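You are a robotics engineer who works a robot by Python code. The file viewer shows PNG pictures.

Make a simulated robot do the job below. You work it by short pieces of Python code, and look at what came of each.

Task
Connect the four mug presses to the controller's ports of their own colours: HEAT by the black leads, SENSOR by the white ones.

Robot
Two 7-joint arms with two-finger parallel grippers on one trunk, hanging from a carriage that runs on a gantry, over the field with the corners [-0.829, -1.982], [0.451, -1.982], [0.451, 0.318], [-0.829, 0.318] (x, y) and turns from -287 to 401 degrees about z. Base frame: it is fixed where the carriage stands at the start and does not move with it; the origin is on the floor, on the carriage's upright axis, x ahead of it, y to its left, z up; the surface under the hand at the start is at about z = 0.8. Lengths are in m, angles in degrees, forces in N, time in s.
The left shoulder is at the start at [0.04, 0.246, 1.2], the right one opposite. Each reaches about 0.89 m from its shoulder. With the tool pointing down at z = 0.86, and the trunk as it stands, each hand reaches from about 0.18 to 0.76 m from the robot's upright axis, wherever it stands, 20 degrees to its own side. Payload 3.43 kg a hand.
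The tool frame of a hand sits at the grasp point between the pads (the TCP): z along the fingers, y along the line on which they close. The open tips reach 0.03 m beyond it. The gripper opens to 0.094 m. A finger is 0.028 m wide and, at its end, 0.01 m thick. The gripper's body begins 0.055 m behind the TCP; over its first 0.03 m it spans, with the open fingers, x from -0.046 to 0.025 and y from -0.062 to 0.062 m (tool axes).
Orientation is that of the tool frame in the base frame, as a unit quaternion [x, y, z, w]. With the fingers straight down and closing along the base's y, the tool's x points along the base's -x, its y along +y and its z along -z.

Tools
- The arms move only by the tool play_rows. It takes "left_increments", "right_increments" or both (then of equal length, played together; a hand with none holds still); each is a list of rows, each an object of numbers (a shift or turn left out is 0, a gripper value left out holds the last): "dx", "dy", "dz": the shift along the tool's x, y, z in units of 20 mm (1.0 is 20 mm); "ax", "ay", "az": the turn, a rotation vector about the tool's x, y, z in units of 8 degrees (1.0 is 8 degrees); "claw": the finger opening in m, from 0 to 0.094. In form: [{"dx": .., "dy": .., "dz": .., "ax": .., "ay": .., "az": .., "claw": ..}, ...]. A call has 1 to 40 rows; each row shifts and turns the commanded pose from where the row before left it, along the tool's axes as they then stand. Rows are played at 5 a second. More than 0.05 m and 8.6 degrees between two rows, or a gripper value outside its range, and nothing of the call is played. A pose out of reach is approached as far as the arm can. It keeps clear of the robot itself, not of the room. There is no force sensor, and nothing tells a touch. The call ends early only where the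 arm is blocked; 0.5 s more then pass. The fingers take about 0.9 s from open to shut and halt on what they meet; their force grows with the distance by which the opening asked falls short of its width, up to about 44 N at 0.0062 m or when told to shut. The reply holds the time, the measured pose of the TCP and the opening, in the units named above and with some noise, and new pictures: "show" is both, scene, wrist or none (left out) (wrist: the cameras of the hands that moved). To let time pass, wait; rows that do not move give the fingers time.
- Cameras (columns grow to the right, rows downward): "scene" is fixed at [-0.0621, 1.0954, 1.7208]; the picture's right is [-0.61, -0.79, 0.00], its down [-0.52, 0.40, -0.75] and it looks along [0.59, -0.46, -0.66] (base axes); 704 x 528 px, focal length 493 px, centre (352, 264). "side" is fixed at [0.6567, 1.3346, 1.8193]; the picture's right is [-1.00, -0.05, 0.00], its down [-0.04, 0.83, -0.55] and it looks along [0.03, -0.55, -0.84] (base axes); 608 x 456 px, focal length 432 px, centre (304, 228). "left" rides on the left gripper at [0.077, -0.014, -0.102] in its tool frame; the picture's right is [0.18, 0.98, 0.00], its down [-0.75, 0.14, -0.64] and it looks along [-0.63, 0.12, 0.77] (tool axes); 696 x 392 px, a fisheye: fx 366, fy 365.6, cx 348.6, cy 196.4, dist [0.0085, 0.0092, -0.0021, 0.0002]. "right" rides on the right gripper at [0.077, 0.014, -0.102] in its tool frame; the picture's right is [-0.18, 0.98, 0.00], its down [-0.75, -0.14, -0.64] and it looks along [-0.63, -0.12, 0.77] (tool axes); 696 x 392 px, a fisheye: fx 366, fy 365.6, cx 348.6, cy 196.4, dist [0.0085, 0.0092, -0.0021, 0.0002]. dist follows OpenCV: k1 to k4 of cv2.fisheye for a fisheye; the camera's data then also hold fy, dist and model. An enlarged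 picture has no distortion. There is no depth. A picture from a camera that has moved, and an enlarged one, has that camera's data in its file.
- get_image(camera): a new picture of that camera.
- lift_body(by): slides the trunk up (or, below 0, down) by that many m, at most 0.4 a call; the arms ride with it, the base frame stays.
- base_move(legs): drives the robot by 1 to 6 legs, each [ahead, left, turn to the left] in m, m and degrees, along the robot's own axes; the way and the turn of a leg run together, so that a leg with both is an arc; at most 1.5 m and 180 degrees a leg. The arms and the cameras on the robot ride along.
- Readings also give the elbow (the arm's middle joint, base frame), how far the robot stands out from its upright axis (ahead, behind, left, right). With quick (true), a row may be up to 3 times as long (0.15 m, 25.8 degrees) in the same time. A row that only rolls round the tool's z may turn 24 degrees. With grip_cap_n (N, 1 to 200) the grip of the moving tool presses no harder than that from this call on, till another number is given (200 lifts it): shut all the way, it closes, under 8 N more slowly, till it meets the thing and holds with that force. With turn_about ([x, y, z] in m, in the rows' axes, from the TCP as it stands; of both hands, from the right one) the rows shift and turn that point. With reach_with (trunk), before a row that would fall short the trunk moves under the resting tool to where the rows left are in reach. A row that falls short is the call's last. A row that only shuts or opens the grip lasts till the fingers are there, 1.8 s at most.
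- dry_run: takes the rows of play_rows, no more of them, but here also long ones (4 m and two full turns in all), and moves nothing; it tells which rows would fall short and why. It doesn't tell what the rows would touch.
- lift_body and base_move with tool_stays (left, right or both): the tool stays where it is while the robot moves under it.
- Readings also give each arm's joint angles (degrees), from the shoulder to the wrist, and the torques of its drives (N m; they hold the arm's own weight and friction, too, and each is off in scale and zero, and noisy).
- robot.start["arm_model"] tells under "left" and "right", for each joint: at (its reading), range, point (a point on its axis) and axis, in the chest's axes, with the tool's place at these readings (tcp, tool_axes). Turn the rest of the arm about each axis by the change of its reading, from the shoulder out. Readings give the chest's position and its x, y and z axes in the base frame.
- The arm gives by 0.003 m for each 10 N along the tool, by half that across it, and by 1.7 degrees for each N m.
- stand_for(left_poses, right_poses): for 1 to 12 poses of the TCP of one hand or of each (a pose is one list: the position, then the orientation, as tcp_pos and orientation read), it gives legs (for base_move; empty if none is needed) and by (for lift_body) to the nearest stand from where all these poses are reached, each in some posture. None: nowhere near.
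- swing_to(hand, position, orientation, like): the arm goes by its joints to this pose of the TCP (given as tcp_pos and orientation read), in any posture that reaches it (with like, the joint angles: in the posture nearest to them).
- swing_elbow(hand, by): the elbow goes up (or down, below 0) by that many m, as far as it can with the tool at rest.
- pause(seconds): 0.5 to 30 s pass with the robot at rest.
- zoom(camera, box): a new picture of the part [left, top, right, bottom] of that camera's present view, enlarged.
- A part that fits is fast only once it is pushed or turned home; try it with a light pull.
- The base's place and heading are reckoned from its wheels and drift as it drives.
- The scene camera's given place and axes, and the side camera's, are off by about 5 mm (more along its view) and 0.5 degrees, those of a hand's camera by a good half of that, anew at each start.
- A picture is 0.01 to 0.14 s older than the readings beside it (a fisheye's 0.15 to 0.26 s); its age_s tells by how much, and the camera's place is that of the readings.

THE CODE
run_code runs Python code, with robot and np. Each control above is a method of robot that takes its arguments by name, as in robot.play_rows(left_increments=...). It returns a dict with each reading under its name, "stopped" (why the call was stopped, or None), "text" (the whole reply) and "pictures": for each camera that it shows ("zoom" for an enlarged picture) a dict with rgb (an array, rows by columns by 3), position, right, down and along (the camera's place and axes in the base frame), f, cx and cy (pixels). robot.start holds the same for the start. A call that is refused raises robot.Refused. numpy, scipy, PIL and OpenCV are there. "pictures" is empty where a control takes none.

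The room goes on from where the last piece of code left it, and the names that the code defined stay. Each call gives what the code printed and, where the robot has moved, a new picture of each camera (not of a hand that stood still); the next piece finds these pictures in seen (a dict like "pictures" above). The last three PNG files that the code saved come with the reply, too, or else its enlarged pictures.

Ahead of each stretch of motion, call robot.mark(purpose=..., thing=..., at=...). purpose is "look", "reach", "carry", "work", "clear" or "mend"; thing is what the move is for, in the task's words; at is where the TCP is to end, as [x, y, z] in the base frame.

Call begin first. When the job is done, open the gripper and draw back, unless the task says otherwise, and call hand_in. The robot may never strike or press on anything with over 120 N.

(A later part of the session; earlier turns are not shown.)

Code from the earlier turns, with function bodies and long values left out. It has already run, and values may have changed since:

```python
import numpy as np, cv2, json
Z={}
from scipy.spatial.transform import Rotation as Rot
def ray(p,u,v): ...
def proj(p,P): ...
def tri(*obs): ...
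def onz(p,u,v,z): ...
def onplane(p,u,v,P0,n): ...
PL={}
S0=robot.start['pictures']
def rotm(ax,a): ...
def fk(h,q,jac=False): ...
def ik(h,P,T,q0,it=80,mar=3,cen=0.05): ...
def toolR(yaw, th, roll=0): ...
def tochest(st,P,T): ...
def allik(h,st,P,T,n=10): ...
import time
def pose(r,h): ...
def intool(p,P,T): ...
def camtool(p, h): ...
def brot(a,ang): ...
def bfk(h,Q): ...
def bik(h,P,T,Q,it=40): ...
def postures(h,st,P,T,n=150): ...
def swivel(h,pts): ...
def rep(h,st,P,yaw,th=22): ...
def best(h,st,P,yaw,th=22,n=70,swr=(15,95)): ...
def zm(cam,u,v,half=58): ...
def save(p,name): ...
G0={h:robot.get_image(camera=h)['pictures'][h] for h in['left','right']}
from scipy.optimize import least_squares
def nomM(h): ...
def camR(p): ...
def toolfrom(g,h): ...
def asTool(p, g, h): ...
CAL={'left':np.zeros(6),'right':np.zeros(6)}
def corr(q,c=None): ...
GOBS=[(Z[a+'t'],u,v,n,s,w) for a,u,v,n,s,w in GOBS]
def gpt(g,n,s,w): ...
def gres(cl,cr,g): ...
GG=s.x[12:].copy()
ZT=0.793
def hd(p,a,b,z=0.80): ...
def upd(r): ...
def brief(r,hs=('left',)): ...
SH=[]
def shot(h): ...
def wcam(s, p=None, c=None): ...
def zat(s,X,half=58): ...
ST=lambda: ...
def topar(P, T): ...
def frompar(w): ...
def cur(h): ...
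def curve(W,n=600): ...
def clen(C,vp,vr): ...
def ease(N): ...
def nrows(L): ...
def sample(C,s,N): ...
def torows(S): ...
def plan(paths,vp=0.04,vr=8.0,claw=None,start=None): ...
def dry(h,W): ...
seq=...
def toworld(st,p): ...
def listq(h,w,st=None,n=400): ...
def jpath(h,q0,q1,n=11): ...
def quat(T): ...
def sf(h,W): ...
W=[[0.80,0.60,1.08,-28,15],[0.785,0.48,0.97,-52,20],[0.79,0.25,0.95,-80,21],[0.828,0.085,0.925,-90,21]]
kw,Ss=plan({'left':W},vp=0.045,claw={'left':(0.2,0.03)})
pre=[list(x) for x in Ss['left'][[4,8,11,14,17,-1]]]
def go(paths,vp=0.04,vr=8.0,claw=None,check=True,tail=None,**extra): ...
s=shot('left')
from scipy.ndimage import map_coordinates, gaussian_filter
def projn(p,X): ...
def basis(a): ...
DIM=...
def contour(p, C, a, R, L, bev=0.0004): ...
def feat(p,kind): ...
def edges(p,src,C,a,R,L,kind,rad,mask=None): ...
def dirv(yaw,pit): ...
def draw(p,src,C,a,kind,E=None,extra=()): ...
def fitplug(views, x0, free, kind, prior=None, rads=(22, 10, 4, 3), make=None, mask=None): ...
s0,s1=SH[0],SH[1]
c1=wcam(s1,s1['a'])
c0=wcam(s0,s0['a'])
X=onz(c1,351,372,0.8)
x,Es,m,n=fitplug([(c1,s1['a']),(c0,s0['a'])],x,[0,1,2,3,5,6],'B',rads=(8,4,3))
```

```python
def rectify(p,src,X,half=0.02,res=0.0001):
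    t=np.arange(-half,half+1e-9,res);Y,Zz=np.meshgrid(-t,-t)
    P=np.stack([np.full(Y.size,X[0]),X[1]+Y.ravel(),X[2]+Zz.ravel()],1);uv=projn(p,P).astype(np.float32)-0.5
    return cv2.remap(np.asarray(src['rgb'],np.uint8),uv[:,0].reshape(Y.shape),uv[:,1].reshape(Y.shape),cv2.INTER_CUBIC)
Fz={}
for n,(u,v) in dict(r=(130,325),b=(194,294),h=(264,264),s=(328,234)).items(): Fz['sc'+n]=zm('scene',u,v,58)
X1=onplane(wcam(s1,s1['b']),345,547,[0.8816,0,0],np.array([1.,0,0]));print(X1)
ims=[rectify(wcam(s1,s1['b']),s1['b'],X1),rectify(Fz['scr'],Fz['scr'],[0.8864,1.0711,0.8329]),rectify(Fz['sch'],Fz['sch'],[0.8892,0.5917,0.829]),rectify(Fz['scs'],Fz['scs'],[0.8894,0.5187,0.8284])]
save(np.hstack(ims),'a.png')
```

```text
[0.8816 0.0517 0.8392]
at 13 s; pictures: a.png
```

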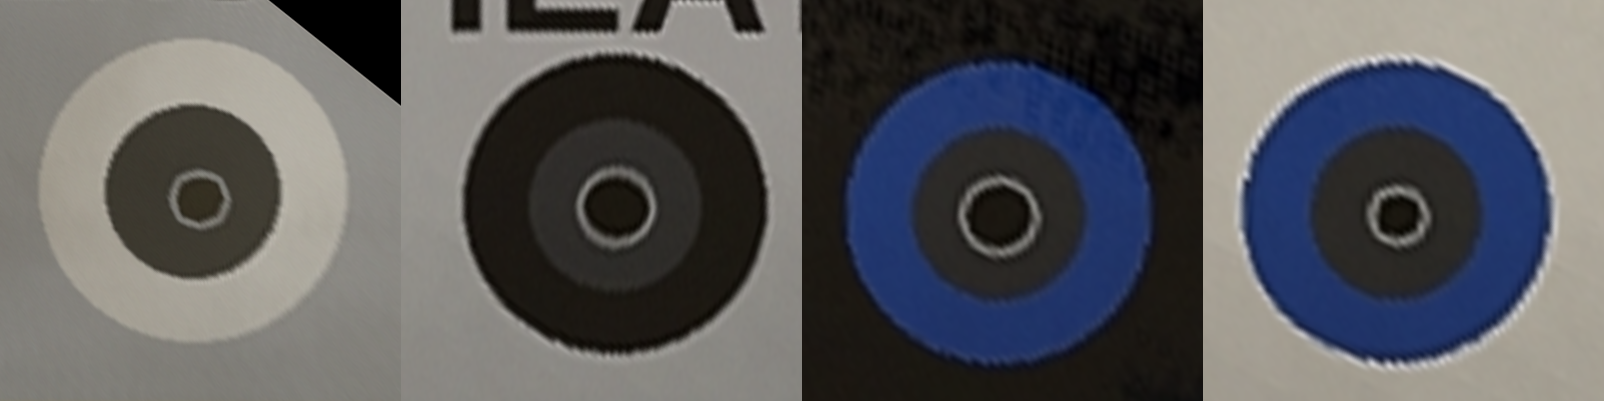

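```python
def findsock(p,src,X,srch=0.005,dbg=False):
    # centre of the printed rings, on the plane x=X[0]; returns 3D point, pixel, radius, quality
    X=np.array(X,float);im=np.asarray(src['rgb'],np.float32)
    if '_s' not in src: src['_s']=gaussian_filter(np.sqrt(im+4)*16,(0.8,0.8,0))
    F=src['_s'];H,W_=F.shape[:2];an=np.radians(np.arange(0,360,5.));cs=np.stack([np.cos(an),np.sin(an)],1)
    def samp(c,rs):
        yz=c[None,None]+rs[None,:,None]*cs[:,None];P=np.concatenate([np.full(yz.shape[:2]+(1,),X[0]),yz],2)
        uv=projn(p,P.reshape(-1,3))-0.5;ins=((uv[:,0]>1)&(uv[:,0]<W_-2)&(uv[:,1]>1)&(uv[:,1]<H-2)).reshape(yz.shape[:2]).all(1)
        return np.stack([map_coordinates(F[...,k],[uv[:,1],uv[:,0]],order=1,mode='nearest') for k in range(3)],1).reshape(yz.shape[:2]+(3,)),ins
    c=X[1:].copy();R=np.array([0.0152,0.0086])
    if srch>0:
        bs=-1
        for dy in np.arange(-srch,srch+1e-9,0.0007):
            for dz in np.arange(-srch,srch+1e-9,0.0007):
                v,ins=samp(X[1:]+[dy,dz],np.array([R[0]-.0008,R[0]+.0008,R[1]-.0008,R[1]+.0008]))
                sc=(np.minimum(np.linalg.norm(v[:,0]-v[:,1],axis=1),40)*ins).sum()+(np.minimum(np.linalg.norm(v[:,2]-v[:,3],axis=1),40)*ins).sum()
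                if sc>bs:bs=sc;c=X[1:]+[dy,dz]
    k=1.0
    for rad in(0.0016,0.0009,0.0007):
        E=[];I=[]
        for i in range(2):
            rs=R[i]*k+np.arange(-rad,rad+1e-9,0.00005);v,ins=samp(c,rs);g=np.linalg.norm(np.gradient(v,axis=1),axis=2);g=gaussian_filter(g,(0,1.5));j=g.argmax(1)
            ok=ins&(j>0)&(j<len(rs)-1)&(g.max(1)>0.35*np.median(g.max(1)));E.append((c+rs[j][:,None]*cs)[ok]);I.append(np.full(ok.sum(),i))
        E=np.vstack(E);I=np.concatenate(I)
        if len(E)<12:return None
        so=least_squares(lambda z:np.r_[(np.linalg.norm(E-z[:2],axis=1)-z[2:][I])*1e4,(z[2:]-R)*1e3],np.r_[c,R*k],loss='cauchy',f_scale=1.0,x_scale=1e-3)
        c=so.x[:2];k=so.x[2]/R[0]
    Y=np.r_[X[0],c];return dict(X=Y,uv=projn(p,Y)[0],R=so.x[2:],n=int((np.abs(so.fun)<2).sum()),med=float(np.median(np.abs(so.fun))/10))
# names: p<colour><H|S> on presses, c<colour><H|S> on the controller; fixed cameras' frame
SK={'prH':1.071,'prS':1.001,'pbH':0.904,'pbS':0.834,'cgH':0.7315,'crH':0.685,'cyH':0.638,'cbH':0.5915,'cbS':0.5185,'cyS':0.472,'crS':0.425,'cgS':0.378,'pgH':0.276,'pgS':0.206,'pyH':0.109,'pyS':0.039}
Fz['scg']=Z['sc_gy']
OB=[] # (kind of view, picture, shot or None, landmark, u, v, sigma)
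for k,y in SK.items():
    nm={'pr':'scr','pb':'scb','pg':'scg','py':'scg'}.get(k[:2],'sch' if k[2]=='H' else 'scs');p=Fz[nm]
    f=findsock(p,p,[0.8885,y,0.831],0.007);print(k,f['X'],f['R']*1e3,f['n'],round(f['med'],2))
    OB.append(('scene',p,None,k,*f['uv'],0.4))
```

```text
prH [0.8885 1.0697 0.8305] [15.0407  8.6138] 137 0.06
prS [0.8885 0.9991 0.8302] [15.1059  8.5713] 138 0.05
pbH [0.8885 0.9038 0.8297] [15.0797  8.5974] 128 0.07
pbS [0.8885 0.8332 0.8294] [15.1366  8.5737] 132 0.08
cgH [0.8885 0.7316 0.829 ] [15.204  8.658] 119 0.1
crH [0.8885 0.6853 0.8288] [15.1734  8.5104] 119 0.09
cyH [0.8885 0.6388 0.8285] [15.2225  8.6003] 119 0.1
cbH [0.8885 0.5924 0.8283] [15.204   8.5232] 124 0.08
cbS [0.8885 0.52   0.828 ] [15.12    8.5157] 115 0.1
cyS [0.8885 0.4734 0.8278] [15.0364  8.5663] 120 0.06
crS [0.8885 0.427  0.8276] [15.0523  8.4918] 126 0.09
cgS [0.8885 0.3806 0.8273] [15.092   8.5803] 111 0.1
pgH [0.8885 0.2788 0.8269] [14.9796  8.6482] 83 0.12
pgS [0.8885 0.2078 0.8266] [15.1632  8.5241] 86 0.13
pyH [0.8885 0.112  0.8261] [14.961   8.5562] 72 0.18
pyS [0.8885 0.0408 0.8258] [15.2344  8.4501] 85 0.13
at 13 s; pictures: none, as the robot has not moved
```

```python
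OFF=np.array([-0.0075,0.0098,0]);
YAW={k:(90. if k[2]=='L' else -90.) for k in PL};YAW.update(W1L=72,B2L=82,W2L=98,WbR=-92)
def inpic(p,X,m=25):
    d=X-p['position']
    if d@p['along']<=0:return False
    u,v=projn(p,X)[0];H,W_=p['rgb'].shape[:2];return m<u<W_-m and m<v<H-m
def plugin(p,src,k,X,srch=0.008):
    kind=k[0];d=DIM[kind];X=np.array(X,float);X[2]=0.8 if abs(X[2]-0.8)<0.01 else X[2]
    F=feat(src,kind);best=(-1e9,None)
    Xc,N,K=contour(p,X,dirv(YAW[k],0),d['R'],d['L']);uv=projn(p,Xc);c=projn(p,X)[0];n=uv-c;n/=np.linalg.norm(n,axis=1,keepdims=True)
    pxm=p['f']/((X-p['position'])@p['along']);st=max(1.5,pxm*0.0007)
    for du in np.arange(-srch*pxm,srch*pxm,st):
        for dv in np.arange(-srch*pxm,srch*pxm,st):
            a=uv+[du,dv]+n*1.5*st;b=uv+[du,dv]-n*1.5*st
            sc=np.clip(map_coordinates(F,a.T[::-1],order=0,mode='nearest')-map_coordinates(F,b.T[::-1],order=0,mode='nearest'),-60,60).sum()
            if sc>best[0]:best=(sc,c+[du,dv])
    X=onz(p,*best[1],X[2]);r0=max(4,pxm*0.002)
    x,Es,m,n=fitplug([(p,src)],[*X,YAW[k],0,d['R'],d['L']],[0,1,3,5,6],kind,rads=(r0,max(3,r0/2),3))
    return x,Es,m,n
DIM['B'].update(R=0.0077,L=0.0297)
PO=[]
s1['c']=zat(s1,PL['B4R']+OFF)
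Zs={k:zm('side',*proj(S0['side'],PL[k]),50) for k in PL if k[2]=='L'}
views=[('scene',Z['sc_a'],None),('scene',Z['sc_b'],None),('side',Z['sd_a'],None),('right0',Z['r0'],None),('left0',Z['l0'],None),('hand',s0['a'],s0),('hand',s0['c'],s0),('hand',s1['a'],s1),('hand',s1['c'],s1)]
SS={h:dict(h=h,g=G0[h],P=toolfrom(G0[h],h)[0],T=toolfrom(G0[h],h)[1],id=h) for h in G0}
def vcam(t,src,s): return src if t in('scene','side') else wcam(s if s else SS[t[:-1]],src)
for k in PL:
    for t,src,s in views+([('side',Zs[k],None)] if k in Zs else []):
        p=vcam(t,src,s);X=PL[k]+(OFF if t=='hand' else 0);X[2]=0.8
        if t=='left0' and k not in('W4R','W3R','B4R'):continue
        if not inpic(p,X) or (k=='B4R' and t=='scene'):continue
        x,Es,m,n=plugin(p,src,k,X)
        print(k,t,np.round(x[:2]-X[:2],4),'yaw %.1f R %.2f L %.2f'%(x[3],x[5]*1e3,x[6]*1e3),'%.2f'%m,n)
        if n>45: PO.append((t,src,s,k,*projn(p,x[:3])[0],x[5]/((x[:3]-p['position'])@p['along']),x[6]/((x[:3]-p['position'])@p['along']),n))
save(np.zeros((8,8,3)),'a.png')
```

```text
B1L scene [-0.0023  0.001 ] yaw 90.9 R 7.22 L 27.77 0.07 73
B1L hand [ 0.0004 -0.0005] yaw 91.4 R 7.34 L 28.27 0.10 77
B1L side [-0.0002  0.0012] yaw 91.6 R 7.41 L 28.43 0.12 78
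B2L scene [-0.0015  0.0001] yaw 81.1 R 7.23 L 28.21 0.07 79
B2L hand [-0.      0.0002] yaw 81.7 R 7.17 L 28.81 0.15 79
B2L side [-0.0011  0.0019] yaw 81.9 R 7.40 L 28.32 0.08 79
W1L scene [-0.0004 -0.0007] yaw 69.4 R 6.03 L 28.25 0.10 77
W1L hand [ 0.0017 -0.0014] yaw 70.1 R 6.30 L 28.28 0.14 76
W1L side [0.0002 0.0013] yaw 70.1 R 6.16 L 28.37 0.14 73
W2L scene [-0.0005  0.0006] yaw 99.7 R 6.03 L 28.13 0.14 79
W2L side [0.0007 0.0012] yaw 99.8 R 6.21 L 28.43 0.14 77
W3L scene [ 0.0007 -0.0005] yaw 86.7 R 6.08 L 28.41 0.08 79
W3L side [0.     0.0013] yaw 86.9 R 6.13 L 28.51 0.12 74
B3L scene [0.0007 0.0003] yaw 90.4 R 7.28 L 27.87 0.08 75
B3L side [-0.0001 -0.0002] yaw 91.1 R 7.19 L 28.58 0.20 73
B4L scene [-0.0007  0.0009] yaw 93.3 R 7.27 L 27.92 0.08 74
B4L side [-0.0003 -0.0021] yaw 94.0 R 7.25 L 28.61 0.23 78
W4L scene [0.0009 0.0007] yaw 89.8 R 6.09 L 27.87 0.10 79
W4L side [0.0004 0.0005] yaw 90.1 R 6.04 L 28.64 0.21 77
B1R scene [-0.009   0.0132] yaw -88.7 R 7.26 L 28.27 0.09 81
B1R side [0.0001 0.0025] yaw -88.6 R 7.34 L 29.53 0.11 84
B1R right0 [-0.005   0.0167] yaw -88.8 R 6.79 L 26.37 0.43 72
B1R hand [-0.0016  0.0029] yaw -88.4 R 7.25 L 29.17 0.20 79
B1R hand [-0.0007  0.    ] yaw -88.9 R 7.66 L 29.57 0.25 77
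WaR scene [-0.0082  0.0108] yaw -86.6 R 6.40 L 27.72 0.26 80
WaR side [-0.0003  0.0026] yaw -85.6 R 5.92 L 29.47 0.11 82
WaR right0 [-0.0006  0.0066] yaw -72.9 R 5.06 L 40.25 0.90 39
WaR hand [-0.0013  0.0023] yaw -85.3 R 6.20 L 28.72 0.16 76
WbR scene [-0.0076  0.0113] yaw -82.1 R 6.00 L 29.00 0.10 79
WbR side [-0.0008  0.0031] yaw -82.7 R 5.88 L 28.25 0.21 81
WbR right0 [-0.0052  0.0191] yaw -97.0 R 7.47 L 12.53 0.33 72
WbR hand [-0.0012  0.0032] yaw -81.7 R 6.33 L 28.39 0.10 73
B2R scene [-0.0061  0.0093] yaw -96.7 R 7.19 L 28.34 0.08 80
B2R side [ 0.0003 -0.0001] yaw -96.6 R 7.36 L 29.33 0.11 84
B2R right0 [  6.7821 -21.3523] yaw -72.4 R 6.91 L 44867.72 0.19 12
B4R side [ 0.0005 -0.0017] yaw -83.2 R 7.35 L 29.24 0.10 85
B4R right0 [0.0002 0.004 ] yaw -75.0 R 6.90 L 50.32 0.34 19
B4R left0 [0.0012 0.0127] yaw -83.1 R 7.32 L 28.74 0.11 81
B4R hand [-0.008  -0.0033] yaw -83.9 R 7.81 L 29.42 0.16 64
B3R scene [-0.0053  0.0102] yaw -84.1 R 7.26 L 28.54 0.10 80
B3R side [ 0.0002 -0.0012] yaw -84.3 R 7.38 L 29.30 0.11 84
code30:14: RuntimeWarning: invalid value encountered in arccos
  ph=np.arccos(R/d);X=[];N=[];K=[]
B3R right0 [ 25.906  -86.6336] yaw -73.4 R 7.34 L 180903.73 0.29 16
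W3R scene [-0.0039  0.0073] yaw -97.7 R 6.06 L 27.77 0.15 78
W3R side [ 0.0002 -0.0005] yaw -94.7 R 5.77 L 29.90 0.21 74
W3R left0 [0.0006 0.0083] yaw -98.2 R 6.25 L 40.97 0.27 53
W4R scene [-0.0048  0.0113] yaw -90.2 R 6.00 L 28.36 0.11 79
W4R side [ 0. -0.] yaw -90.2 R 5.63 L 30.48 0.18 81
W4R left0 [0.     0.0048] yaw -88.7 R 5.99 L 30.38 0.46 47
at 13 s; pictures: a.png
```

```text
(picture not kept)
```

```python
PO=[o for o in PO if not(o[0]=='right0') and not(o[0]=='left0' and o[3]!='B4R')]
def addsock(t,src,s,k,srch=0.006,X=None):
    p=vcam(t,src,s);X=np.array([0.8885,SK[k],0.83])+(OFF if t=='hand' else 0) if X is None else X
    f=findsock(p,src,X,srch);print(t,k,f['X'],f['R']*1e3,f['n'],round(f['med'],2));return f
def seed(t,src,s,k,u,v,xp,sig=0.5):
    p=vcam(t,src,s);f=addsock(t,src,s,k,0.002,onplane(p,u,v,[xp,0,0],np.array([1.,0,0])));OB.append((t,src,s,k,*f['uv'],sig))
OB=OB[:16]
for k,u,v in [('pyS',264,528),('pyH',351,517),('pgS',467,500),('pgH',559,488)]: seed('right0',Z['r0'],None,k,u,v,0.8885)
for k,u,v in [('cbH',421,348),('cyH',578,318),('cbS',181,392)]: seed('hand',s0['b'],s0,k,u,v,0.881)
for k,u,v in [('pyS',222,484),('pyH',335,462),('pgS',498,434),('pgH',619,411)]: seed('hand',s0['a'],s0,k,u,v,0.881)
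for k,u,v in [('pbS',107,342),('pbH',222,320),('prS',381,290),('prH',503,268)]: seed('hand',s0['c'],s0,k,u,v,0.881)
seed('hand',s1['b'],s1,'pyS',345,547,0.881)
for k,u,v in [('prH',311,390),('prS',324,311),('pbH',340,209),('pbS',351,142)]: seed('side',Z['sd_rb'],None,k,u,v,0.8885)
for k,u,v in [('cgH',27,269),('crH',35,220),('cyH',43,173),('cbH',50,128),('cbS',61,62)]: seed('side',Z['sd_b'],None,k,u,v,0.8885)
for k,(n,u,v) in s0['obs'].items():
    if k[0]=='t':OB.append(('hand',s0[n],s0,k,u,v,0.8))
OB+=[('hand',s1['b'],s1,'tabY',354,119,1.5),('right0',Z['r0'],None,'tabY',285,491,1.5),('right0',Z['r0'],None,'tabG',482,462,1.5)]
for k,a,b in [('tabR',('sc_rb',297,461),('sd_c',26,246)),('tabB',('sc_rb',548,342),('sd_c',57,40)),('tabC',('sc_c',424,350),('sd_b',75,120)),('tabG',('sc_gy',237,444),('sd_a',113,226)),('tabY',('sc_gy',405,364),('sd_a',129,115))]:
    OB+=[('scene',Z[a[0]],None,k,a[1],a[2],1.0),('side',Z[b[0]],None,k,b[1],b[2],1.0)]
```

```text
right0 pyS [0.8885 0.0665 0.8297] [15.4016  8.3854] 78 0.11
right0 pyH [0.8885 0.1384 0.8295] [15.0077  8.6104] 71 0.17
right0 pgS [0.8885 0.2351 0.8293] [15.4171  8.4496] 73 0.14
right0 pgH [0.8885 0.307  0.8291] [15.1425  8.776 ] 68 0.16
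hand cbH [0.881  0.6013 0.832 ] [15.2905  8.6   ] 92 0.09
hand cyH [0.881  0.6478 0.8316] [15.2767  8.6597] 96 0.09
hand cbS [0.881  0.5286 0.8324] [15.287   8.5222] 87 0.12
hand pyS [0.881  0.0518 0.8359] [15.1204  8.5592] 42 0.24
hand pyH [0.881  0.1222 0.8352] [15.1643  8.4502] 45 0.19
hand pgS [0.881  0.2173 0.8349] [15.2646  8.8414] 49 0.2
hand pgH [0.881  0.288  0.8345] [15.1036  8.6593] 62 0.14
hand pbS [0.881  0.8437 0.8311] [15.3669  8.6782] 59 0.18
hand pbH [0.881  0.9152 0.8305] [15.3313  8.5308] 54 0.17
hand prS [0.881  1.0115 0.8302] [15.3363  8.5057] 57 0.18
hand prH [0.881  1.083  0.8298] [15.3484  8.5369] 52 0.16
hand pyS [0.881  0.0536 0.8413] [15.1703  8.6098] 128 0.07
side prH [0.8885 1.0705 0.823 ] [15.3194  8.5395] 38 0.24
side prS [0.8885 0.9992 0.8242] [15.5717  8.7594] 44 0.2
side pbH [0.8885 0.9038 0.8264] [15.5198  8.6199] 38 0.18
side pbS [0.8885 0.8325 0.8276] [15.2121  8.5666] 42 0.22
side cgH [0.8885 0.7309 0.8293] [15.0319  8.545 ] 44 0.24
side crH [0.8885 0.6846 0.8303] [15.1732  8.4951] 43 0.2
side cyH [0.8885 0.6387 0.8312] [15.1446  8.4369] 51 0.19
side cbH [0.8885 0.5928 0.832 ] [15.0344  8.1808] 43 0.2
side cbS [0.8885 0.5209 0.8337] [15.1181  8.4336] 36 0.21
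at 13 s; pictures: none, as the robot has not moved
```

```python
def movecam(p,t,rv,about=None):
    o=dict(p);R=Rot.from_rotvec(rv).as_matrix();about=p['position'] if about is None else about
    o['position']=about+R@(p['position']-about)+t
    for k in['right','down','along']:o[k]=R@p[k]
    return o
def lmk(m,k):
    xp,psi,zs,yc,a,d,p1,p2,e,dxt,zt,ztab=m
    if k[:3]=='tab':y={'R':p2,'B':p1,'C':0,'G':-p1,'Y':-p2}[k[3]];x=-dxt;z=zt
    else:
        x=0;z=zs
        if k[0]=='p':y={'r':p2,'b':p1,'g':-p1,'y':-p2}[k[1]]+(e if k[2]=='H' else -e)
        else:y=(a+d*'byrg'.index(k[1]))*(1 if k[2]=='H' else -1)
    return np.array([xp+x*np.cos(psi)-y*np.sin(psi),yc+y*np.cos(psi)+x*np.sin(psi),z])
PN=list(PL)
def bundle(V0,shots,verbose=True):
    keys=list(V0);sz=[len(V0[k]) for k in keys];ix=np.r_[0,np.cumsum(sz)]
    un=lambda x:{k:x[ix[i]:ix[i+1]] for i,k in enumerate(keys)}
    pre={}
    for o in OB+PO:
        t,src,s=o[:3]
        if t not in('scene','side'):
            s=s or SS[t[:-1]];pre[id(src)]=asTool(src,s['g'],s['h'])
    def cam(V,t,src,s,cache):
        if id(src) in cache:return cache[id(src)]
        if t in('scene','side'):p=movecam(src,V[t][:3],V[t][3:])
        else:
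            s=s or SS[t[:-1]];q=corr(pre[id(src)],V['c'+s['h']]);p=dict(q);p['position']=s['P']+s['T']@q['position']
            for k in['right','down','along']:p[k]=s['T']@q[k]
            e=V['s%s'%s['id']];p=movecam(p,e[:3],e[3:],s['P'])
        if t!='hand':p=movecam(p,np.r_[V['base'][:2],0],[0,0,V['base'][2]],np.array([0.88,0.55,0]))
        cache[id(src)]=p;return p
    def f(x,info=False):
        V=un(x);cache={};r=[];L=[]
        for t,src,s,k,u,v,sg in OB:
            e=(projn(cam(V,t,src,s,cache),lmk(V['m'],k))[0]-[u,v])/sg;r+=list(e);L.append((t,s and s['id'],k,e*sg))
        for t,src,s,k,u,v,aR,aL,n in PO:
            p=cam(V,t,src,s,cache);j=PN.index(k);dm=V['dim'][:2] if k[0]=='B' else V['dim'][2:];X=np.r_[V['pl'][2*j:2*j+2],V['m'][11]+dm[0]]
            e=(projn(p,X)[0]-[u,v])/0.6;D=(X-p['position'])@p['along'];r+=list(e)
            es=np.array([(dm[0]/D-aR)*p['f']/0.3,(dm[1]/D-aL)*p['f']/1.0]);r+=list(es);L.append((t,s and s['id'],k,np.r_[e*.6,es*[.3,1]]))
        r+=gres(V['cleft'],V['cright'],V['g'])
        for t in('scene','side'):r+=list(V[t][:3]/0.008)+list(V[t][3:]/np.radians(0.6))
        for s in shots:e=V['s%s'%s['id']];r+=list(e[:3]/0.0006)+list(e[3:]/np.radians(0.1))
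        r+=list(V['base']/[0.02,0.02,0.01])
        return (np.array(r),L) if info else np.array(r)
    so=least_squares(f,np.concatenate([V0[k] for k in keys]),loss='soft_l1',x_scale=1e-3,max_nfev=25)
    sd=un(np.sqrt(np.diag(np.linalg.inv(so.jac.T@so.jac))));V=un(so.x)
    if verbose:
        for k in keys:
            if k!='pl':print(k,np.round(V[k]*1e3,2),'+-',np.round(sd[k]*1e3,2))
        for l in f(so.x,True)[1]:
            if np.abs(l[3]).max()>1.3:print('  ',l)
    return V
V={'m':np.array([0.881,0,0.835,0.565,0.0363,0.0466,0.3137,0.4815,0.0354,0.0125,0.802,0.798]),'dim':np.array([0.0073,0.0283,0.0061,0.0283]),'pl':np.concatenate([(PL[k]+OFF)[:2] for k in PN]),
'scene':np.zeros(6),'side':np.zeros(6),'base':np.array([-0.0075,0.0098,0]),'cleft':CAL['left'].copy(),'cright':CAL['right'].copy(),'g':GG.copy()}
shots=[SS['left'],SS['right'],s0,s1]
for s in shots:V['s%s'%s['id']]=np.zeros(6)
t0=time.time();V=bundle(V,shots);print(time.time()-t0)
```

```text
m [880.25   1.97 835.89 565.42  36.18  46.4  312.29 478.4   35.4   12.21 800.66 795.26] +- [1.13 1.81 3.38 0.65 0.13 0.14 0.9  1.37 0.12 0.2  3.48 3.43]
dim [ 7.34 28.38  6.12 28.46] +- [0.04 0.14 0.05 0.17]
scene [-3.68  4.05  6.28 -2.25 -0.67  3.46] +- [4.33 5.57 3.18 0.63 2.04 3.7 ]
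side [ 0.11 -0.46  0.2   2.56 -2.37 -2.97] +- [5.07 5.26 2.86 1.13 2.08 3.64]
base [-7.45  4.16  0.99] +- [3.5  5.23 4.03]
cleft [-2.09 -3.47  4.86  0.41 -3.5   3.27] +- [0.79 0.29 1.14 0.97 2.38 1.42]
cright [-0.15  0.09  1.02 -0.48  4.05  3.05] +- [0.82 0.27 1.18 1.11 2.94 1.61]
g [ 23.74  21.87  39.87 -63.49  13.85 -13.76   0.62  29.54] +- [0.55 0.27 0.48 0.92 0.3  0.31 0.41 0.5 ]
sleft [-0.37 -0.83  0.27 -0.97  0.17 -1.17] +- [0.76 1.33 0.69 2.11 1.73 2.26]
sright [ 3.07 -4.85 -0.14 -2.47 -0.93 -3.89] +- [3.77 7.2  0.62 3.28 2.06 4.39]
s0 [-0.26  0.07  1.62  0.2   0.31  0.44] +- [0.66 0.6  2.33 1.19 1.67 1.55]
s1 [-0.21 -0.27 -4.28 -0.31  0.21  0.98] +- [0.63 0.67 2.67 1.77 1.65 2.03]
   ('right0', None, 'pyS', array([-2.5879,  0.5499]))
   ('right0', None, 'pyH', array([-1.6053,  0.3394]))
   ('right0', None, 'pgH', array([ 1.7124, -0.4024]))
   ('hand', 1, 'pyS', array([0.0931, 4.0496]))
   ('hand', 0, 'tabY', array([1.3082, 0.1092]))
   ('hand', 1, 'tabY', array([-2.24  ,  1.6925]))
   ('right0', None, 'tabY', array([-2.0744, -0.1489]))
   ('right0', None, 'tabG', array([ 1.4485, -0.1939]))
   ('scene', None, 'tabB', array([-1.3344,  1.0997]))
   ('scene', None, 'tabC', array([-0.4896,  1.372 ]))
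   ('left0', None, 'B4R', array([-4.6887,  0.0593,  0.0632, -0.1491]))
   ('side', None, 'W3R', array([-0.3627,  0.0462,  0.3942, -1.3894]))
   ('side', None, 'W4R', array([-0.0228,  0.2556,  0.5183, -1.8773]))
17.614895582199097
at 13 s; pictures: none, as the robot has not moved
```

```python
import scipy.optimize as so_
_ls=least_squares
def gn(f,x,nrob=None,it=8):
    x=x.copy()
    for k in range(it):
        r=f(x);J=np.stack([(f(x+1e-6*e)-r)/1e-6 for e in np.eye(len(x))],1)
        w=np.ones(len(r));w[:nrob]=1/np.sqrt(1+(r[:nrob]/2)**2)
        dx=np.linalg.lstsq(J*w[:,None],-r*w,rcond=None)[0];x+=dx
        if np.abs(dx).max()<2e-5:break
    class O:pass
    o=O();o.x=x;o.jac=J*w[:,None];o.fun=f(x);return o
import inspect
def bundle2(V0,shots):
    global least_squares
    least_squares=lambda f,x,**k:gn(f,x,2*len(OB)+4*len(PO))
    try:return bundle(V0,shots)
    finally:least_squares=_ls
t0=time.time();V=bundle2(V,shots);print(time.time()-t0)
```

```text
m [879.38   1.78 842.45 565.58  35.87  45.98 309.57 474.3   35.07  12.08 807.88 802.6 ] +- [0.89 1.56 1.17 0.62 0.09 0.08 0.44 0.66 0.07 0.14 1.26 1.2 ]
dim [ 7.27 28.12  6.07 28.22] +- [0.03 0.11 0.04 0.14]
scene [-0.87  5.12  8.39 -1.71  2.31  3.28] +- [3.17 2.79 1.95 0.54 1.71 2.64]
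side [-5.27 -1.59 -0.73  3.13 -2.09 -3.39] +- [3.72 2.39 1.64 0.98 1.85 2.6 ]
base [-0.31 -1.62  1.47] +- [1.96 1.63 3.03]
cleft [-0.47 -3.75  2.42  0.1  -5.23  3.09] +- [0.57 0.23 0.84 0.84 1.87 1.17]
cright [ 1.54  0.01 -1.58 -2.16  3.24 -0.04] +- [0.59 0.21 0.87 0.84 2.11 1.16]
g [ 24.57  22.18  40.43 -65.55  14.18 -14.11   1.5   29.35] +- [0.45 0.21 0.38 0.71 0.26 0.28 0.3  0.49]
sleft [-0.09 -0.08 -0.   -0.24  0.27 -0.58] +- [0.59 0.59 0.58 1.53 1.59 1.6 ]
sright [ 0.12  0.06  0.18  1.18 -0.83 -0.51] +- [0.58 0.59 0.58 1.27 1.58 1.55]
s0 [ 0.22 -0.51  0.4   0.31 -0.58  0.04] +- [0.57 0.55 0.54 0.96 1.58 1.37]
s1 [-0.22  0.52 -0.62  0.61  0.16  0.88] +- [0.57 0.55 0.52 1.69 1.52 1.62]
   ('hand', 1, 'tabY', array([-1.7889, -1.3178]))
   ('scene', None, 'tabB', array([-1.4688,  0.6472]))
   ('side', None, 'W3R', array([-0.4041, -0.1518,  0.3956, -1.3828]))
   ('side', None, 'W4R', array([-0.0373, -0.0176,  0.5196, -1.8707]))
2.703684091567993
at 13 s; pictures: none, as the robot has not moved
```

```python
def adopt(V):
    global GG,ZT
    CAL['left']=V['cleft'].copy();CAL['right']=V['cright'].copy();GG=V['g'].copy();ZT=V['m'][11]
    DIM['B'].update(R=V['dim'][0],L=V['dim'][1]);DIM['W'].update(R=V['dim'][2],L=V['dim'][3])
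    for j,k in enumerate(PN):PP[k]=np.r_[V['pl'][2*j:2*j+2],ZT+DIM[k[0]]['R']]
PP={};adopt(V)
YAW.update(B1L=91.3,B2L=81.6,W1L=70,W2L=99.8,W3L=86.8,B3L=90.7,B4L=93.6,W4L=90,B1R=-88.8,WaR=-85.8,WbR=-82.2,B2R=-96.6,B4R=-83.3,B3R=-84.2,W3R=-97,W4R=-90.2)
for k in PN:print(k,PP[k],YAW[k])
def grasp(C,yaw,kind,th=21.5,roll=0,clear=0.001,margin=0.004,up=0,back=0):
    d=DIM[kind];t=np.radians(th)
    fw=d['L']/2-margin-(0.0295*np.sin(t)+0.0141*np.cos(t))-back;hz=-(d['R']-clear)+0.0295*np.cos(t)+0.0141*np.sin(t)
    P=np.array(C)+rotm([0,0,1],np.radians(yaw))@rotm([1,0,0],np.radians(roll))@np.array([fw,0,hz+up])
    return np.r_[P,yaw,th,roll]
g=grasp(PP['B1R'],YAW['B1R'],'B',21,4.5,0.002,up=0.022,back=0.002);print(g)
r=go({'left':[[0.828,0.05,0.895,-89,21,4],g]},vp=0.025,claw={'left':0.023})
s=shot('left');s['a']=zat(s,PP['B1R'],62)
```

```text
B1L [0.8145 0.8021 0.8099] 91.3
B2L [0.7928 0.9827 0.8099] 81.6
W1L [0.7603 1.0215 0.8087] 70
W2L [0.6881 0.9128 0.8087] 99.8
W3L [0.6242 1.1137 0.8087] 86.8
B3L [0.5658 0.9399 0.8099] 90.7
B4L [0.5317 0.7566 0.8099] 93.6
W4L [0.4985 0.9799 0.8087] 90
B1R [0.8338 0.0307 0.8099] -88.8
WaR [0.8157 0.1557 0.8087] -85.8
WbR [0.7555 0.2858 0.8087] -82.2
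B2R [0.6911 0.2215 0.8099] -96.6
B4R [0.6312 0.0017 0.8099] -83.3
B3R [0.5744 0.1721 0.8099] -84.2
W3R [0.5803 0.3432 0.8087] -97
W4R [0.5027 0.209  0.8087] -90.2
[  0.8296   0.0463   0.859  -88.8     21.       4.5   ]
stopped: None | t 14.3 | base [0.3858, 0.3113, -20.1] chest z 1.3779
left [0.8282, 0.0481, 0.859] [0.692, 0.697, -0.104, 0.157] w 0.0233 q [49.0, 2.8, -74.5, 59.6, -50.4, -33.1, 50.8] elbow [0.7512, 0.4232, 1.1599]
left rows 6 at [  0.8282   0.0481   0.859  -88.8065  21.3273   4.1462] miss [-1.4   1.79 -0.04 -0.01  0.33 -0.35]
shot 2 tool from cam [0.8292 0.047  0.8595] reading-cam mm [-1.03  1.05 -0.54] rot deg [-0.03  0.04 -0.01]
at 14 s; pictures: scene, left, side, 098_zoom.png
```

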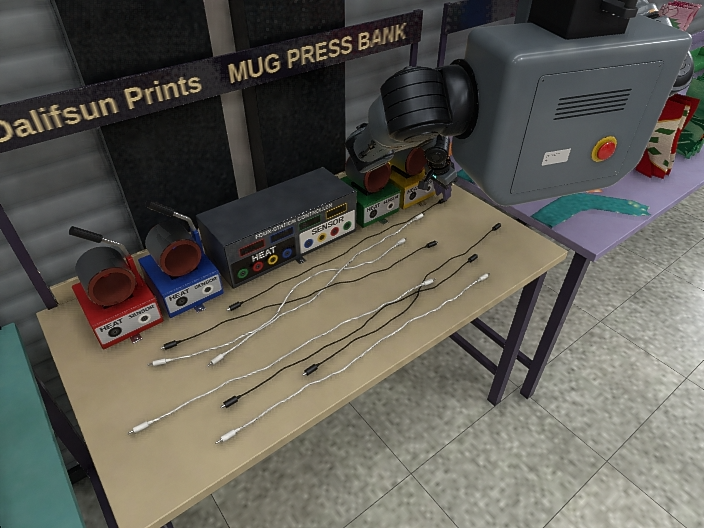

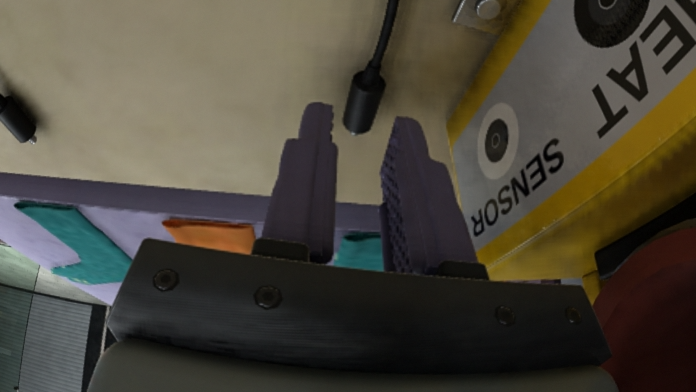

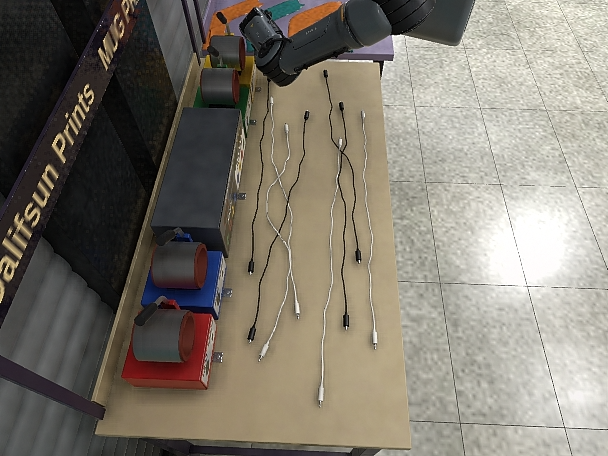

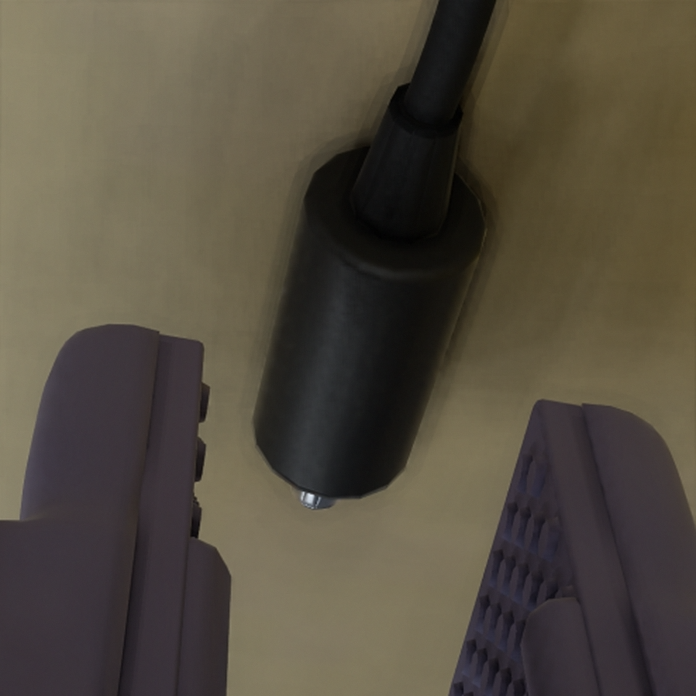

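```python
def cur(h):
    return topar(*toolfrom(robot.get_image(camera=h)['pictures'][h],h))
s2=SH[2];s=s2
s['b']=zat(s,lmk(V['m'],'pyS'));s['c']=zat(s,lmk(V['m'],'tabY'),40);s['d']=zat(s,lmk(V['m'],'pyH'),60)
def sockobs(s,k,src,sig=0.7,srch=0.004,add=True):
    p=wcam(s,src);X=lmk(V['m'],k);f=findsock(p,src,X,srch)
    print(k,'off mm',np.round((f['X']-X)*1e3,2),'R',np.round(f['R']*1e3,2),f['n'],round(f['med'],2))
    if add and f['n']>50:OB.append(('hand',src,s,k,*f['uv'],sig))
    return f
sockobs(s,'pyS',s['b']);sockobs(s,'pyH',s['d'],1.5)
p=wcam(s,s['a']);d=DIM['B']
x,Es,m,n=fitplug([(p,s['a'])],[*PP['B1R'],YAW['B1R'],0,d['R'],d['L']],[0,1,2,3],'B',rads=(30,12,5,3));print(x,m,n)
x,Es,m,n=fitplug([(p,s['a'])],x,[0,1,3,5,6],'B',rads=(4,3));print(np.round(x,5),m,n)
PO.append(('hand',s['a'],s,'B1R',*projn(p,x[:3])[0],x[5]/((x[:3]-p['position'])@p['along']),x[6]/((x[:3]-p['position'])@p['along']),n))
tp=lambda s,X:s['P']+s['T']@np.array(X)
ex=[tp(s,gpt(GG,n_,sg,s['w'])) for n_ in('ca','cb') for sg in(1,-1)]
save(np.hstack([draw(p,s['a'],x[:3],dirv(x[3],0),'B',Es[0],ex),s['c']['rgb']]),'a.png')
print(projn(wcam(s,s['c']),lmk(V['m'],'tabY')),projn(p,np.array(ex)))
```

```text
pyS off mm [ 0.    4.51 -0.21] R [14.92  8.49] 146 0.05
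pyH off mm [ 0.    3.88 -0.16] R [14.89  8.47] 127 0.06
[  0.8343   0.0351   0.8097 -88.4876   0.       0.0073   0.0281] 0.633467816608965 70
[  0.8344   0.0351   0.8097 -88.4587   0.       0.0073   0.028 ] 0.5545570319763031 64
[[328.9361 276.613 ]] [[545.0164 400.2093]
 [198.455  341.1661]
 [455.1546 699.2674]
 [146.4974 652.7896]]
at 14 s; pictures: a.png
```

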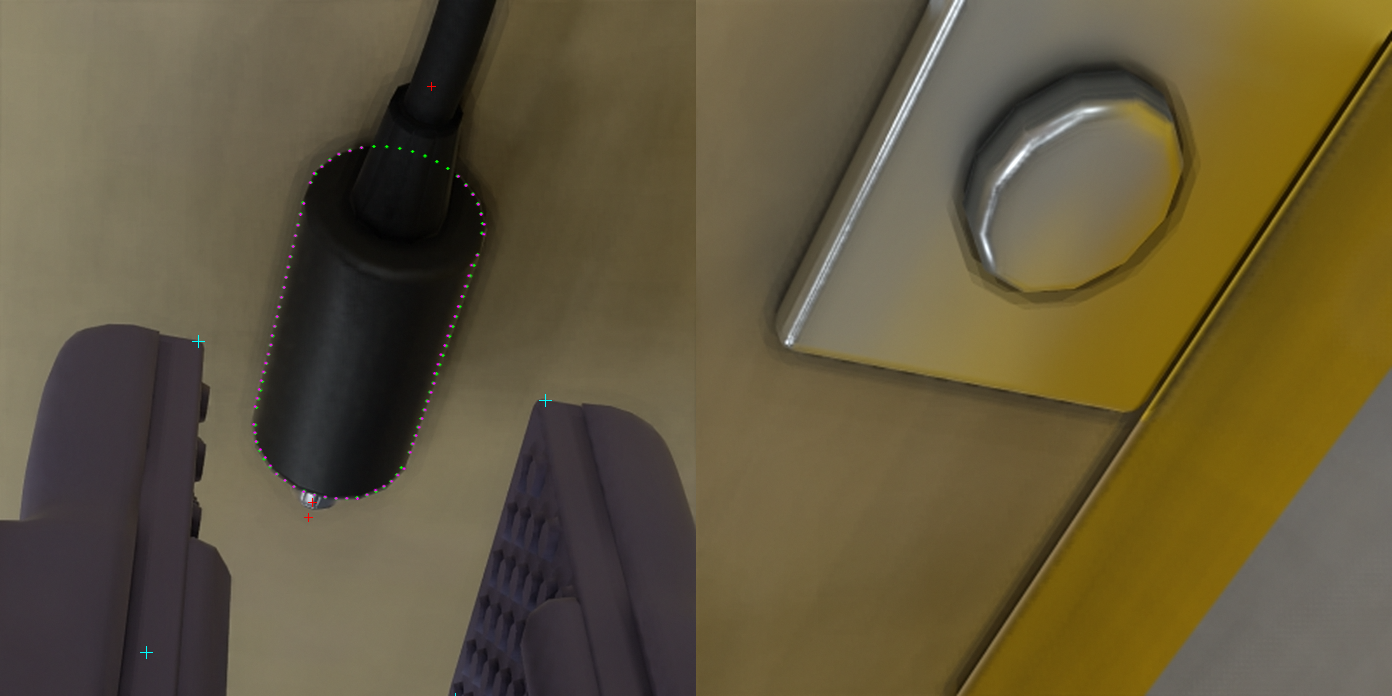

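```python
r=upd(robot.pause(seconds=0.5));brief(r)
s3=s=shot('left');print(s['g']['age_s'])
s['a']=zat(s,PP['B1R']+[0,.004,0],62);s['b']=zat(s,lmk(V['m'],'pyS')+[0,.004,0]);s['c']=zat(s,lmk(V['m'],'tabY')+[0,.004,0],58);s['d']=zat(s,lmk(V['m'],'pyH'),60);s['e']=zat(s,PP['B4R'],40)
OB=[o for o in OB if o[2] is not s2];PO=[o for o in PO if o[2] is not s2]
sockobs(s,'pyS',s['b'],srch=0.007);sockobs(s,'pyH',s['d'],1.5,srch=0.007)
p=wcam(s,s['a']);d=DIM['B']
x,Es,m,n=fitplug([(p,s['a'])],x,[0,1,2,3],'B',rads=(30,12,5,3));print(x,m,n)
x,Es,m,n=fitplug([(p,s['a'])],x,[0,1,3,5,6],'B',rads=(4,3));print(np.round(x,5),m,n)
PO.append(('hand',s['a'],s,'B1R',*projn(p,x[:3])[0],x[5]/((x[:3]-p['position'])@p['along']),x[6]/((x[:3]-p['position'])@p['along']),n))
save(np.hstack([draw(p,s['a'],x[:3],dirv(x[3],0),'B',Es[0]),s['c']['rgb']]),'a.png')
```

```text
stopped: None | t 14.8 | base [0.3858, 0.3113, -20.1] chest z 1.3779
left [0.8281, 0.0482, 0.8591] [0.692, 0.697, -0.104, 0.157] w 0.0233 q [49.0, 2.8, -74.5, 59.6, -50.3, -33.2, 50.9] elbow [0.7518, 0.4256, 1.161]
shot 3 tool from cam [0.8291 0.0471 0.8597] reading-cam mm [-0.98  1.07 -0.59] rot deg [-0.01  0.05 -0.03]
0.187
pyS off mm [ 0.    3.46 -0.12] R [15.02  8.54] 145 0.05
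pyH off mm [ 0.    3.22 -0.12] R [14.99  8.53] 130 0.05
[  0.8339   0.0346   0.8101 -88.411    0.       0.0073   0.028 ] 0.5499783363271008 63
[  0.8339   0.0345   0.8102 -88.3796   0.       0.0073   0.028 ] 0.5974667507462261 65
at 15 s; pictures: scene, side, a.png
```

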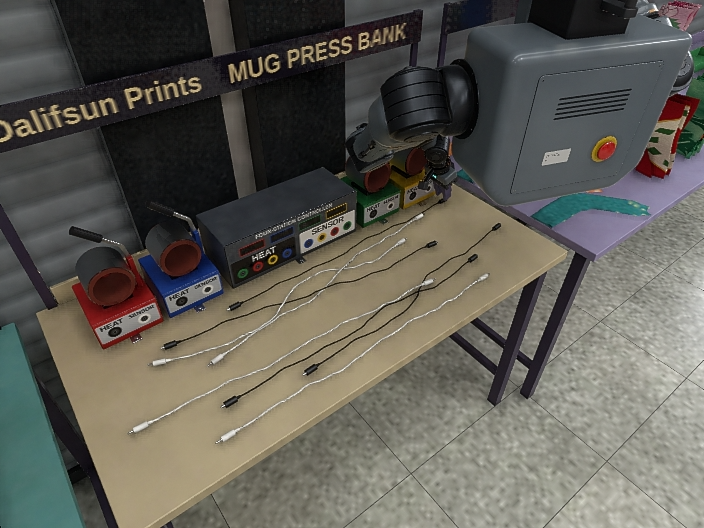

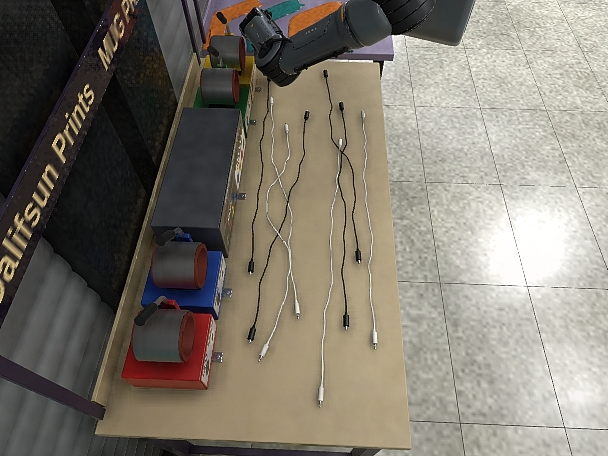

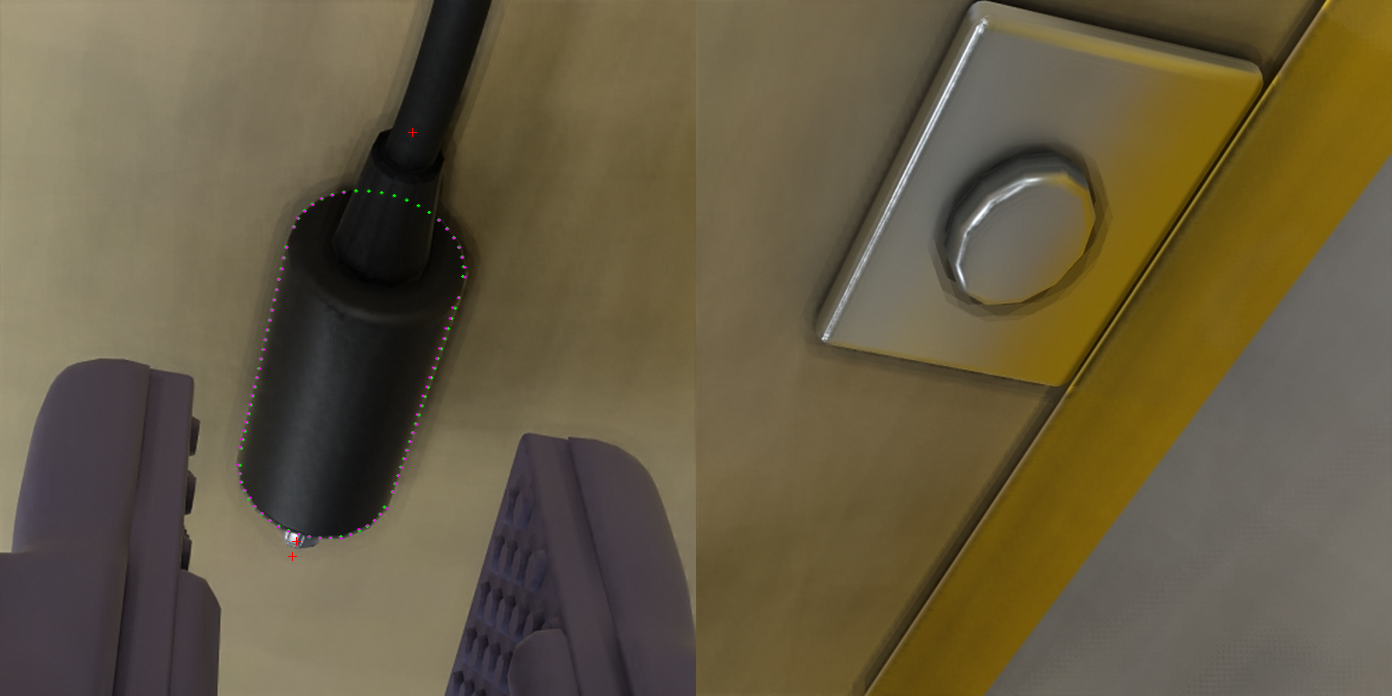

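```python
import re
src_=None
def bundle(V0,shots,verbose=True):
    keys=list(V0);sz=[len(V0[k]) for k in keys];ix=np.r_[0,np.cumsum(sz)]
    un=lambda x:{k:x[ix[i]:ix[i+1]] for i,k in enumerate(keys)}
    pre={}
    for o in OB+PO:
        t,src,s=o[:3]
        if t not in('scene','side'):
            s=s or SS[t[:-1]];pre[id(src)]=asTool(src,s['g'],s['h'])
    def cam(V,t,src,s,cache):
        if id(src) in cache:return cache[id(src)]
        if t in('scene','side'):p=movecam(src,V[t][:3],V[t][3:])
        else:
            s=s or SS[t[:-1]];q=corr(pre[id(src)],V['c'+s['h']]);p=dict(q);p['position']=s['P']+s['T']@q['position']
            for k in['right','down','along']:p[k]=s['T']@q[k]
            e=V['s%s'%s['id']];p=movecam(p,e[:3],e[3:],s['P'])
        if t!='hand':p=movecam(p,np.r_[V['base'][:2],0],[0,0,V['base'][2]],np.array([0.88,0.55,0]))
        cache[id(src)]=p;return p
    def f(x,info=False):
        V=un(x);cache={};r=[];L=[]
        for t,src,s,k,u,v,sg in OB:
            e=(projn(cam(V,t,src,s,cache),lmk(V['m'],k))[0]-[u,v])/sg;r+=list(e);L.append((t,s and s['id'],k,e*sg))
        for t,src,s,k,u,v,aR,aL,n in PO:
            p=cam(V,t,src,s,cache);j=PN.index(k);dm=V['dim'][:2] if k[0]=='B' else V['dim'][2:];X=np.r_[V['pl'][2*j:2*j+2],V['m'][11]+dm[0]]
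            e=(projn(p,X)[0]-[u,v])/0.6;D=(X-p['position'])@p['along'];r+=list(e)
            es=np.array([(dm[0]/D-aR)*p['f']/0.3,(dm[1]/D-aL)*p['f']/1.0]);r+=list(es);L.append((t,s and s['id'],k,np.r_[e*.6,es*[.3,1]]))
        r+=gres(V['cleft'],V['cright'],V['g'])
        for t in('scene','side'):r+=list(V[t][:3]/0.008)+list(V[t][3:]/np.radians(0.6))
        for s in shots:e=V['s%s'%s['id']];r+=list(e[:3]/s.get('sp',0.001))+list(e[3:]/np.radians(s.get('sr',0.15)))
        r+=list(V['base']/[0.02,0.02,0.01])
        return (np.array(r),L) if info else np.array(r)
    so=gn(f,np.concatenate([V0[k] for k in keys]),2*len(OB)+4*len(PO))
    sd=un(np.sqrt(np.diag(np.linalg.inv(so.jac.T@so.jac))));V=un(so.x)
    if verbose:
        for k in keys:
            if k not in('pl','scene','side'):print(k,np.round(V[k]*1e3,2),'+-',np.round(sd[k]*1e3,2))
        for l in f(so.x,True)[1]:
            if np.abs(l[3]).max()>1.5:print('  ',l)
    return V
OB.append(('hand',s3['c'],s3,'tabY',1025-696,241,2.5))
qa=asTool(s2['a'],s2['g'],'left');GOBS+=[(qa,203,342,'ca',-1,0.0233),(qa,539,400,'ca',1,0.0233)]
s0['sp']=0.0015;s1['sp']=np.array([0.0015,0.004,0.0015]);s1['sr']=0.3
shots=[SS['left'],SS['right'],s0,s1,s3];V['s3']=np.zeros(6)
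V=bundle(V,shots);adopt(V)
p=wcam(s3,s3['a']);d=DIM['B']
x,Es,m,n=fitplug([(p,s3['a'])],[*x[:5],d['R'],d['L']],[0,1,2,3],'B',rads=(12,5,3));print(x,m,n,PP['B1R'])
```

```text
m [880.04   1.2  841.04 566.47  35.83  45.93 309.22 473.76  35.03  12.02 806.44 801.39] +- [1.16 2.01 1.02 1.02 0.1  0.1  0.6  0.91 0.08 0.13 1.09 1.07]
dim [ 7.29 28.12  6.07 28.19] +- [0.03 0.09 0.04 0.15]
base [0.23 0.08 0.65] +- [2.51 1.93 3.34]
cleft [-1.48 -3.46  3.89  0.36 -4.51  3.42] +- [0.43 0.2  0.63 0.91 2.03 1.27]
cright [ 0.49 -0.22 -0.06 -2.35  4.12 -0.35] +- [0.44 0.18 0.64 0.84 2.22 1.17]
g [ 24.32  21.86  39.85 -64.52  13.95 -13.98   0.96  29.41] +- [0.43 0.15 0.27 0.6  0.26 0.26 0.13 0.48]
sleft [-0.11 -0.21  0.11 -0.86 -0.   -0.82] +- [0.96 0.96 0.95 2.19 2.31 2.32]
sright [ 0.17  0.21  0.2   1.15 -0.79 -0.58] +- [0.96 0.96 0.94 1.65 2.32 2.12]
s0 [ 0.69  0.31 -0.05  0.5  -0.19 -0.18] +- [1.26 1.08 1.02 1.12 2.18 1.81]
s1 [-0.33  3.37 -0.73  1.39 -0.86  3.63] +- [0.85 0.98 0.76 3.91 2.86 3.28]
s3 [-0.16 -0.35 -0.02 -0.21  0.48  0.43] +- [0.81 0.87 0.76 2.24 2.24 2.23]
   ('hand', 3, 'tabY', array([-2.7953, -0.234 ]))
   ('side', None, 'W4R', array([-0.0754,  0.0005,  0.5192, -1.8739]))
[  0.8343   0.033    0.8089 -88.3792   0.       0.0073   0.0281] 0.6133903289577808 65 [0.8341 0.0324 0.8087]
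at 15 s; pictures: none, as the robot has not moved
```

```python
g=grasp(x[:3],x[3],'B',21,4.5,0.0019,margin=0.004);print(g,cur('left'))
r=go({'left':[g]},vp=0.012,tail={'left':[{'dx':0.0},{'claw':0.0},{'dx':0.0}]})
s4=s=shot('left');s['a']=zat(s,x[:3],70);print(r['left_joint torques'])
```

```text
[  0.8318   0.0466   0.836  -88.3792  21.       4.5   ] [  0.8291   0.0471   0.8597 -88.7741  21.3227   4.1932]
stopped: None | t 16.4 | base [0.3858, 0.3113, -20.1] chest z 1.3779
left [0.832, 0.0489, 0.8357] [0.689, 0.7, -0.098, 0.157] w 0.0129 q [48.2, 1.1, -75.9, 54.7, -46.8, -31.5, 47.9] elbow [0.7445, 0.4151, 1.1591]
left rows 5 at [  0.8302   0.0483   0.836  -88.3019  21.007    4.4542] miss [-1.54  1.71 -0.05  0.08  0.01 -0.05]
shot 4 tool from cam [0.8302 0.0483 0.836 ] reading-cam mm [ 1.79  0.61 -0.28] rot deg [ 0.13 -0.09  0.06]
[17.75, -6.09, 6.26, 5.23, 0.5, 0.16, 0.13]
at 16 s; pictures: scene, left, side, 118_zoom.png
```

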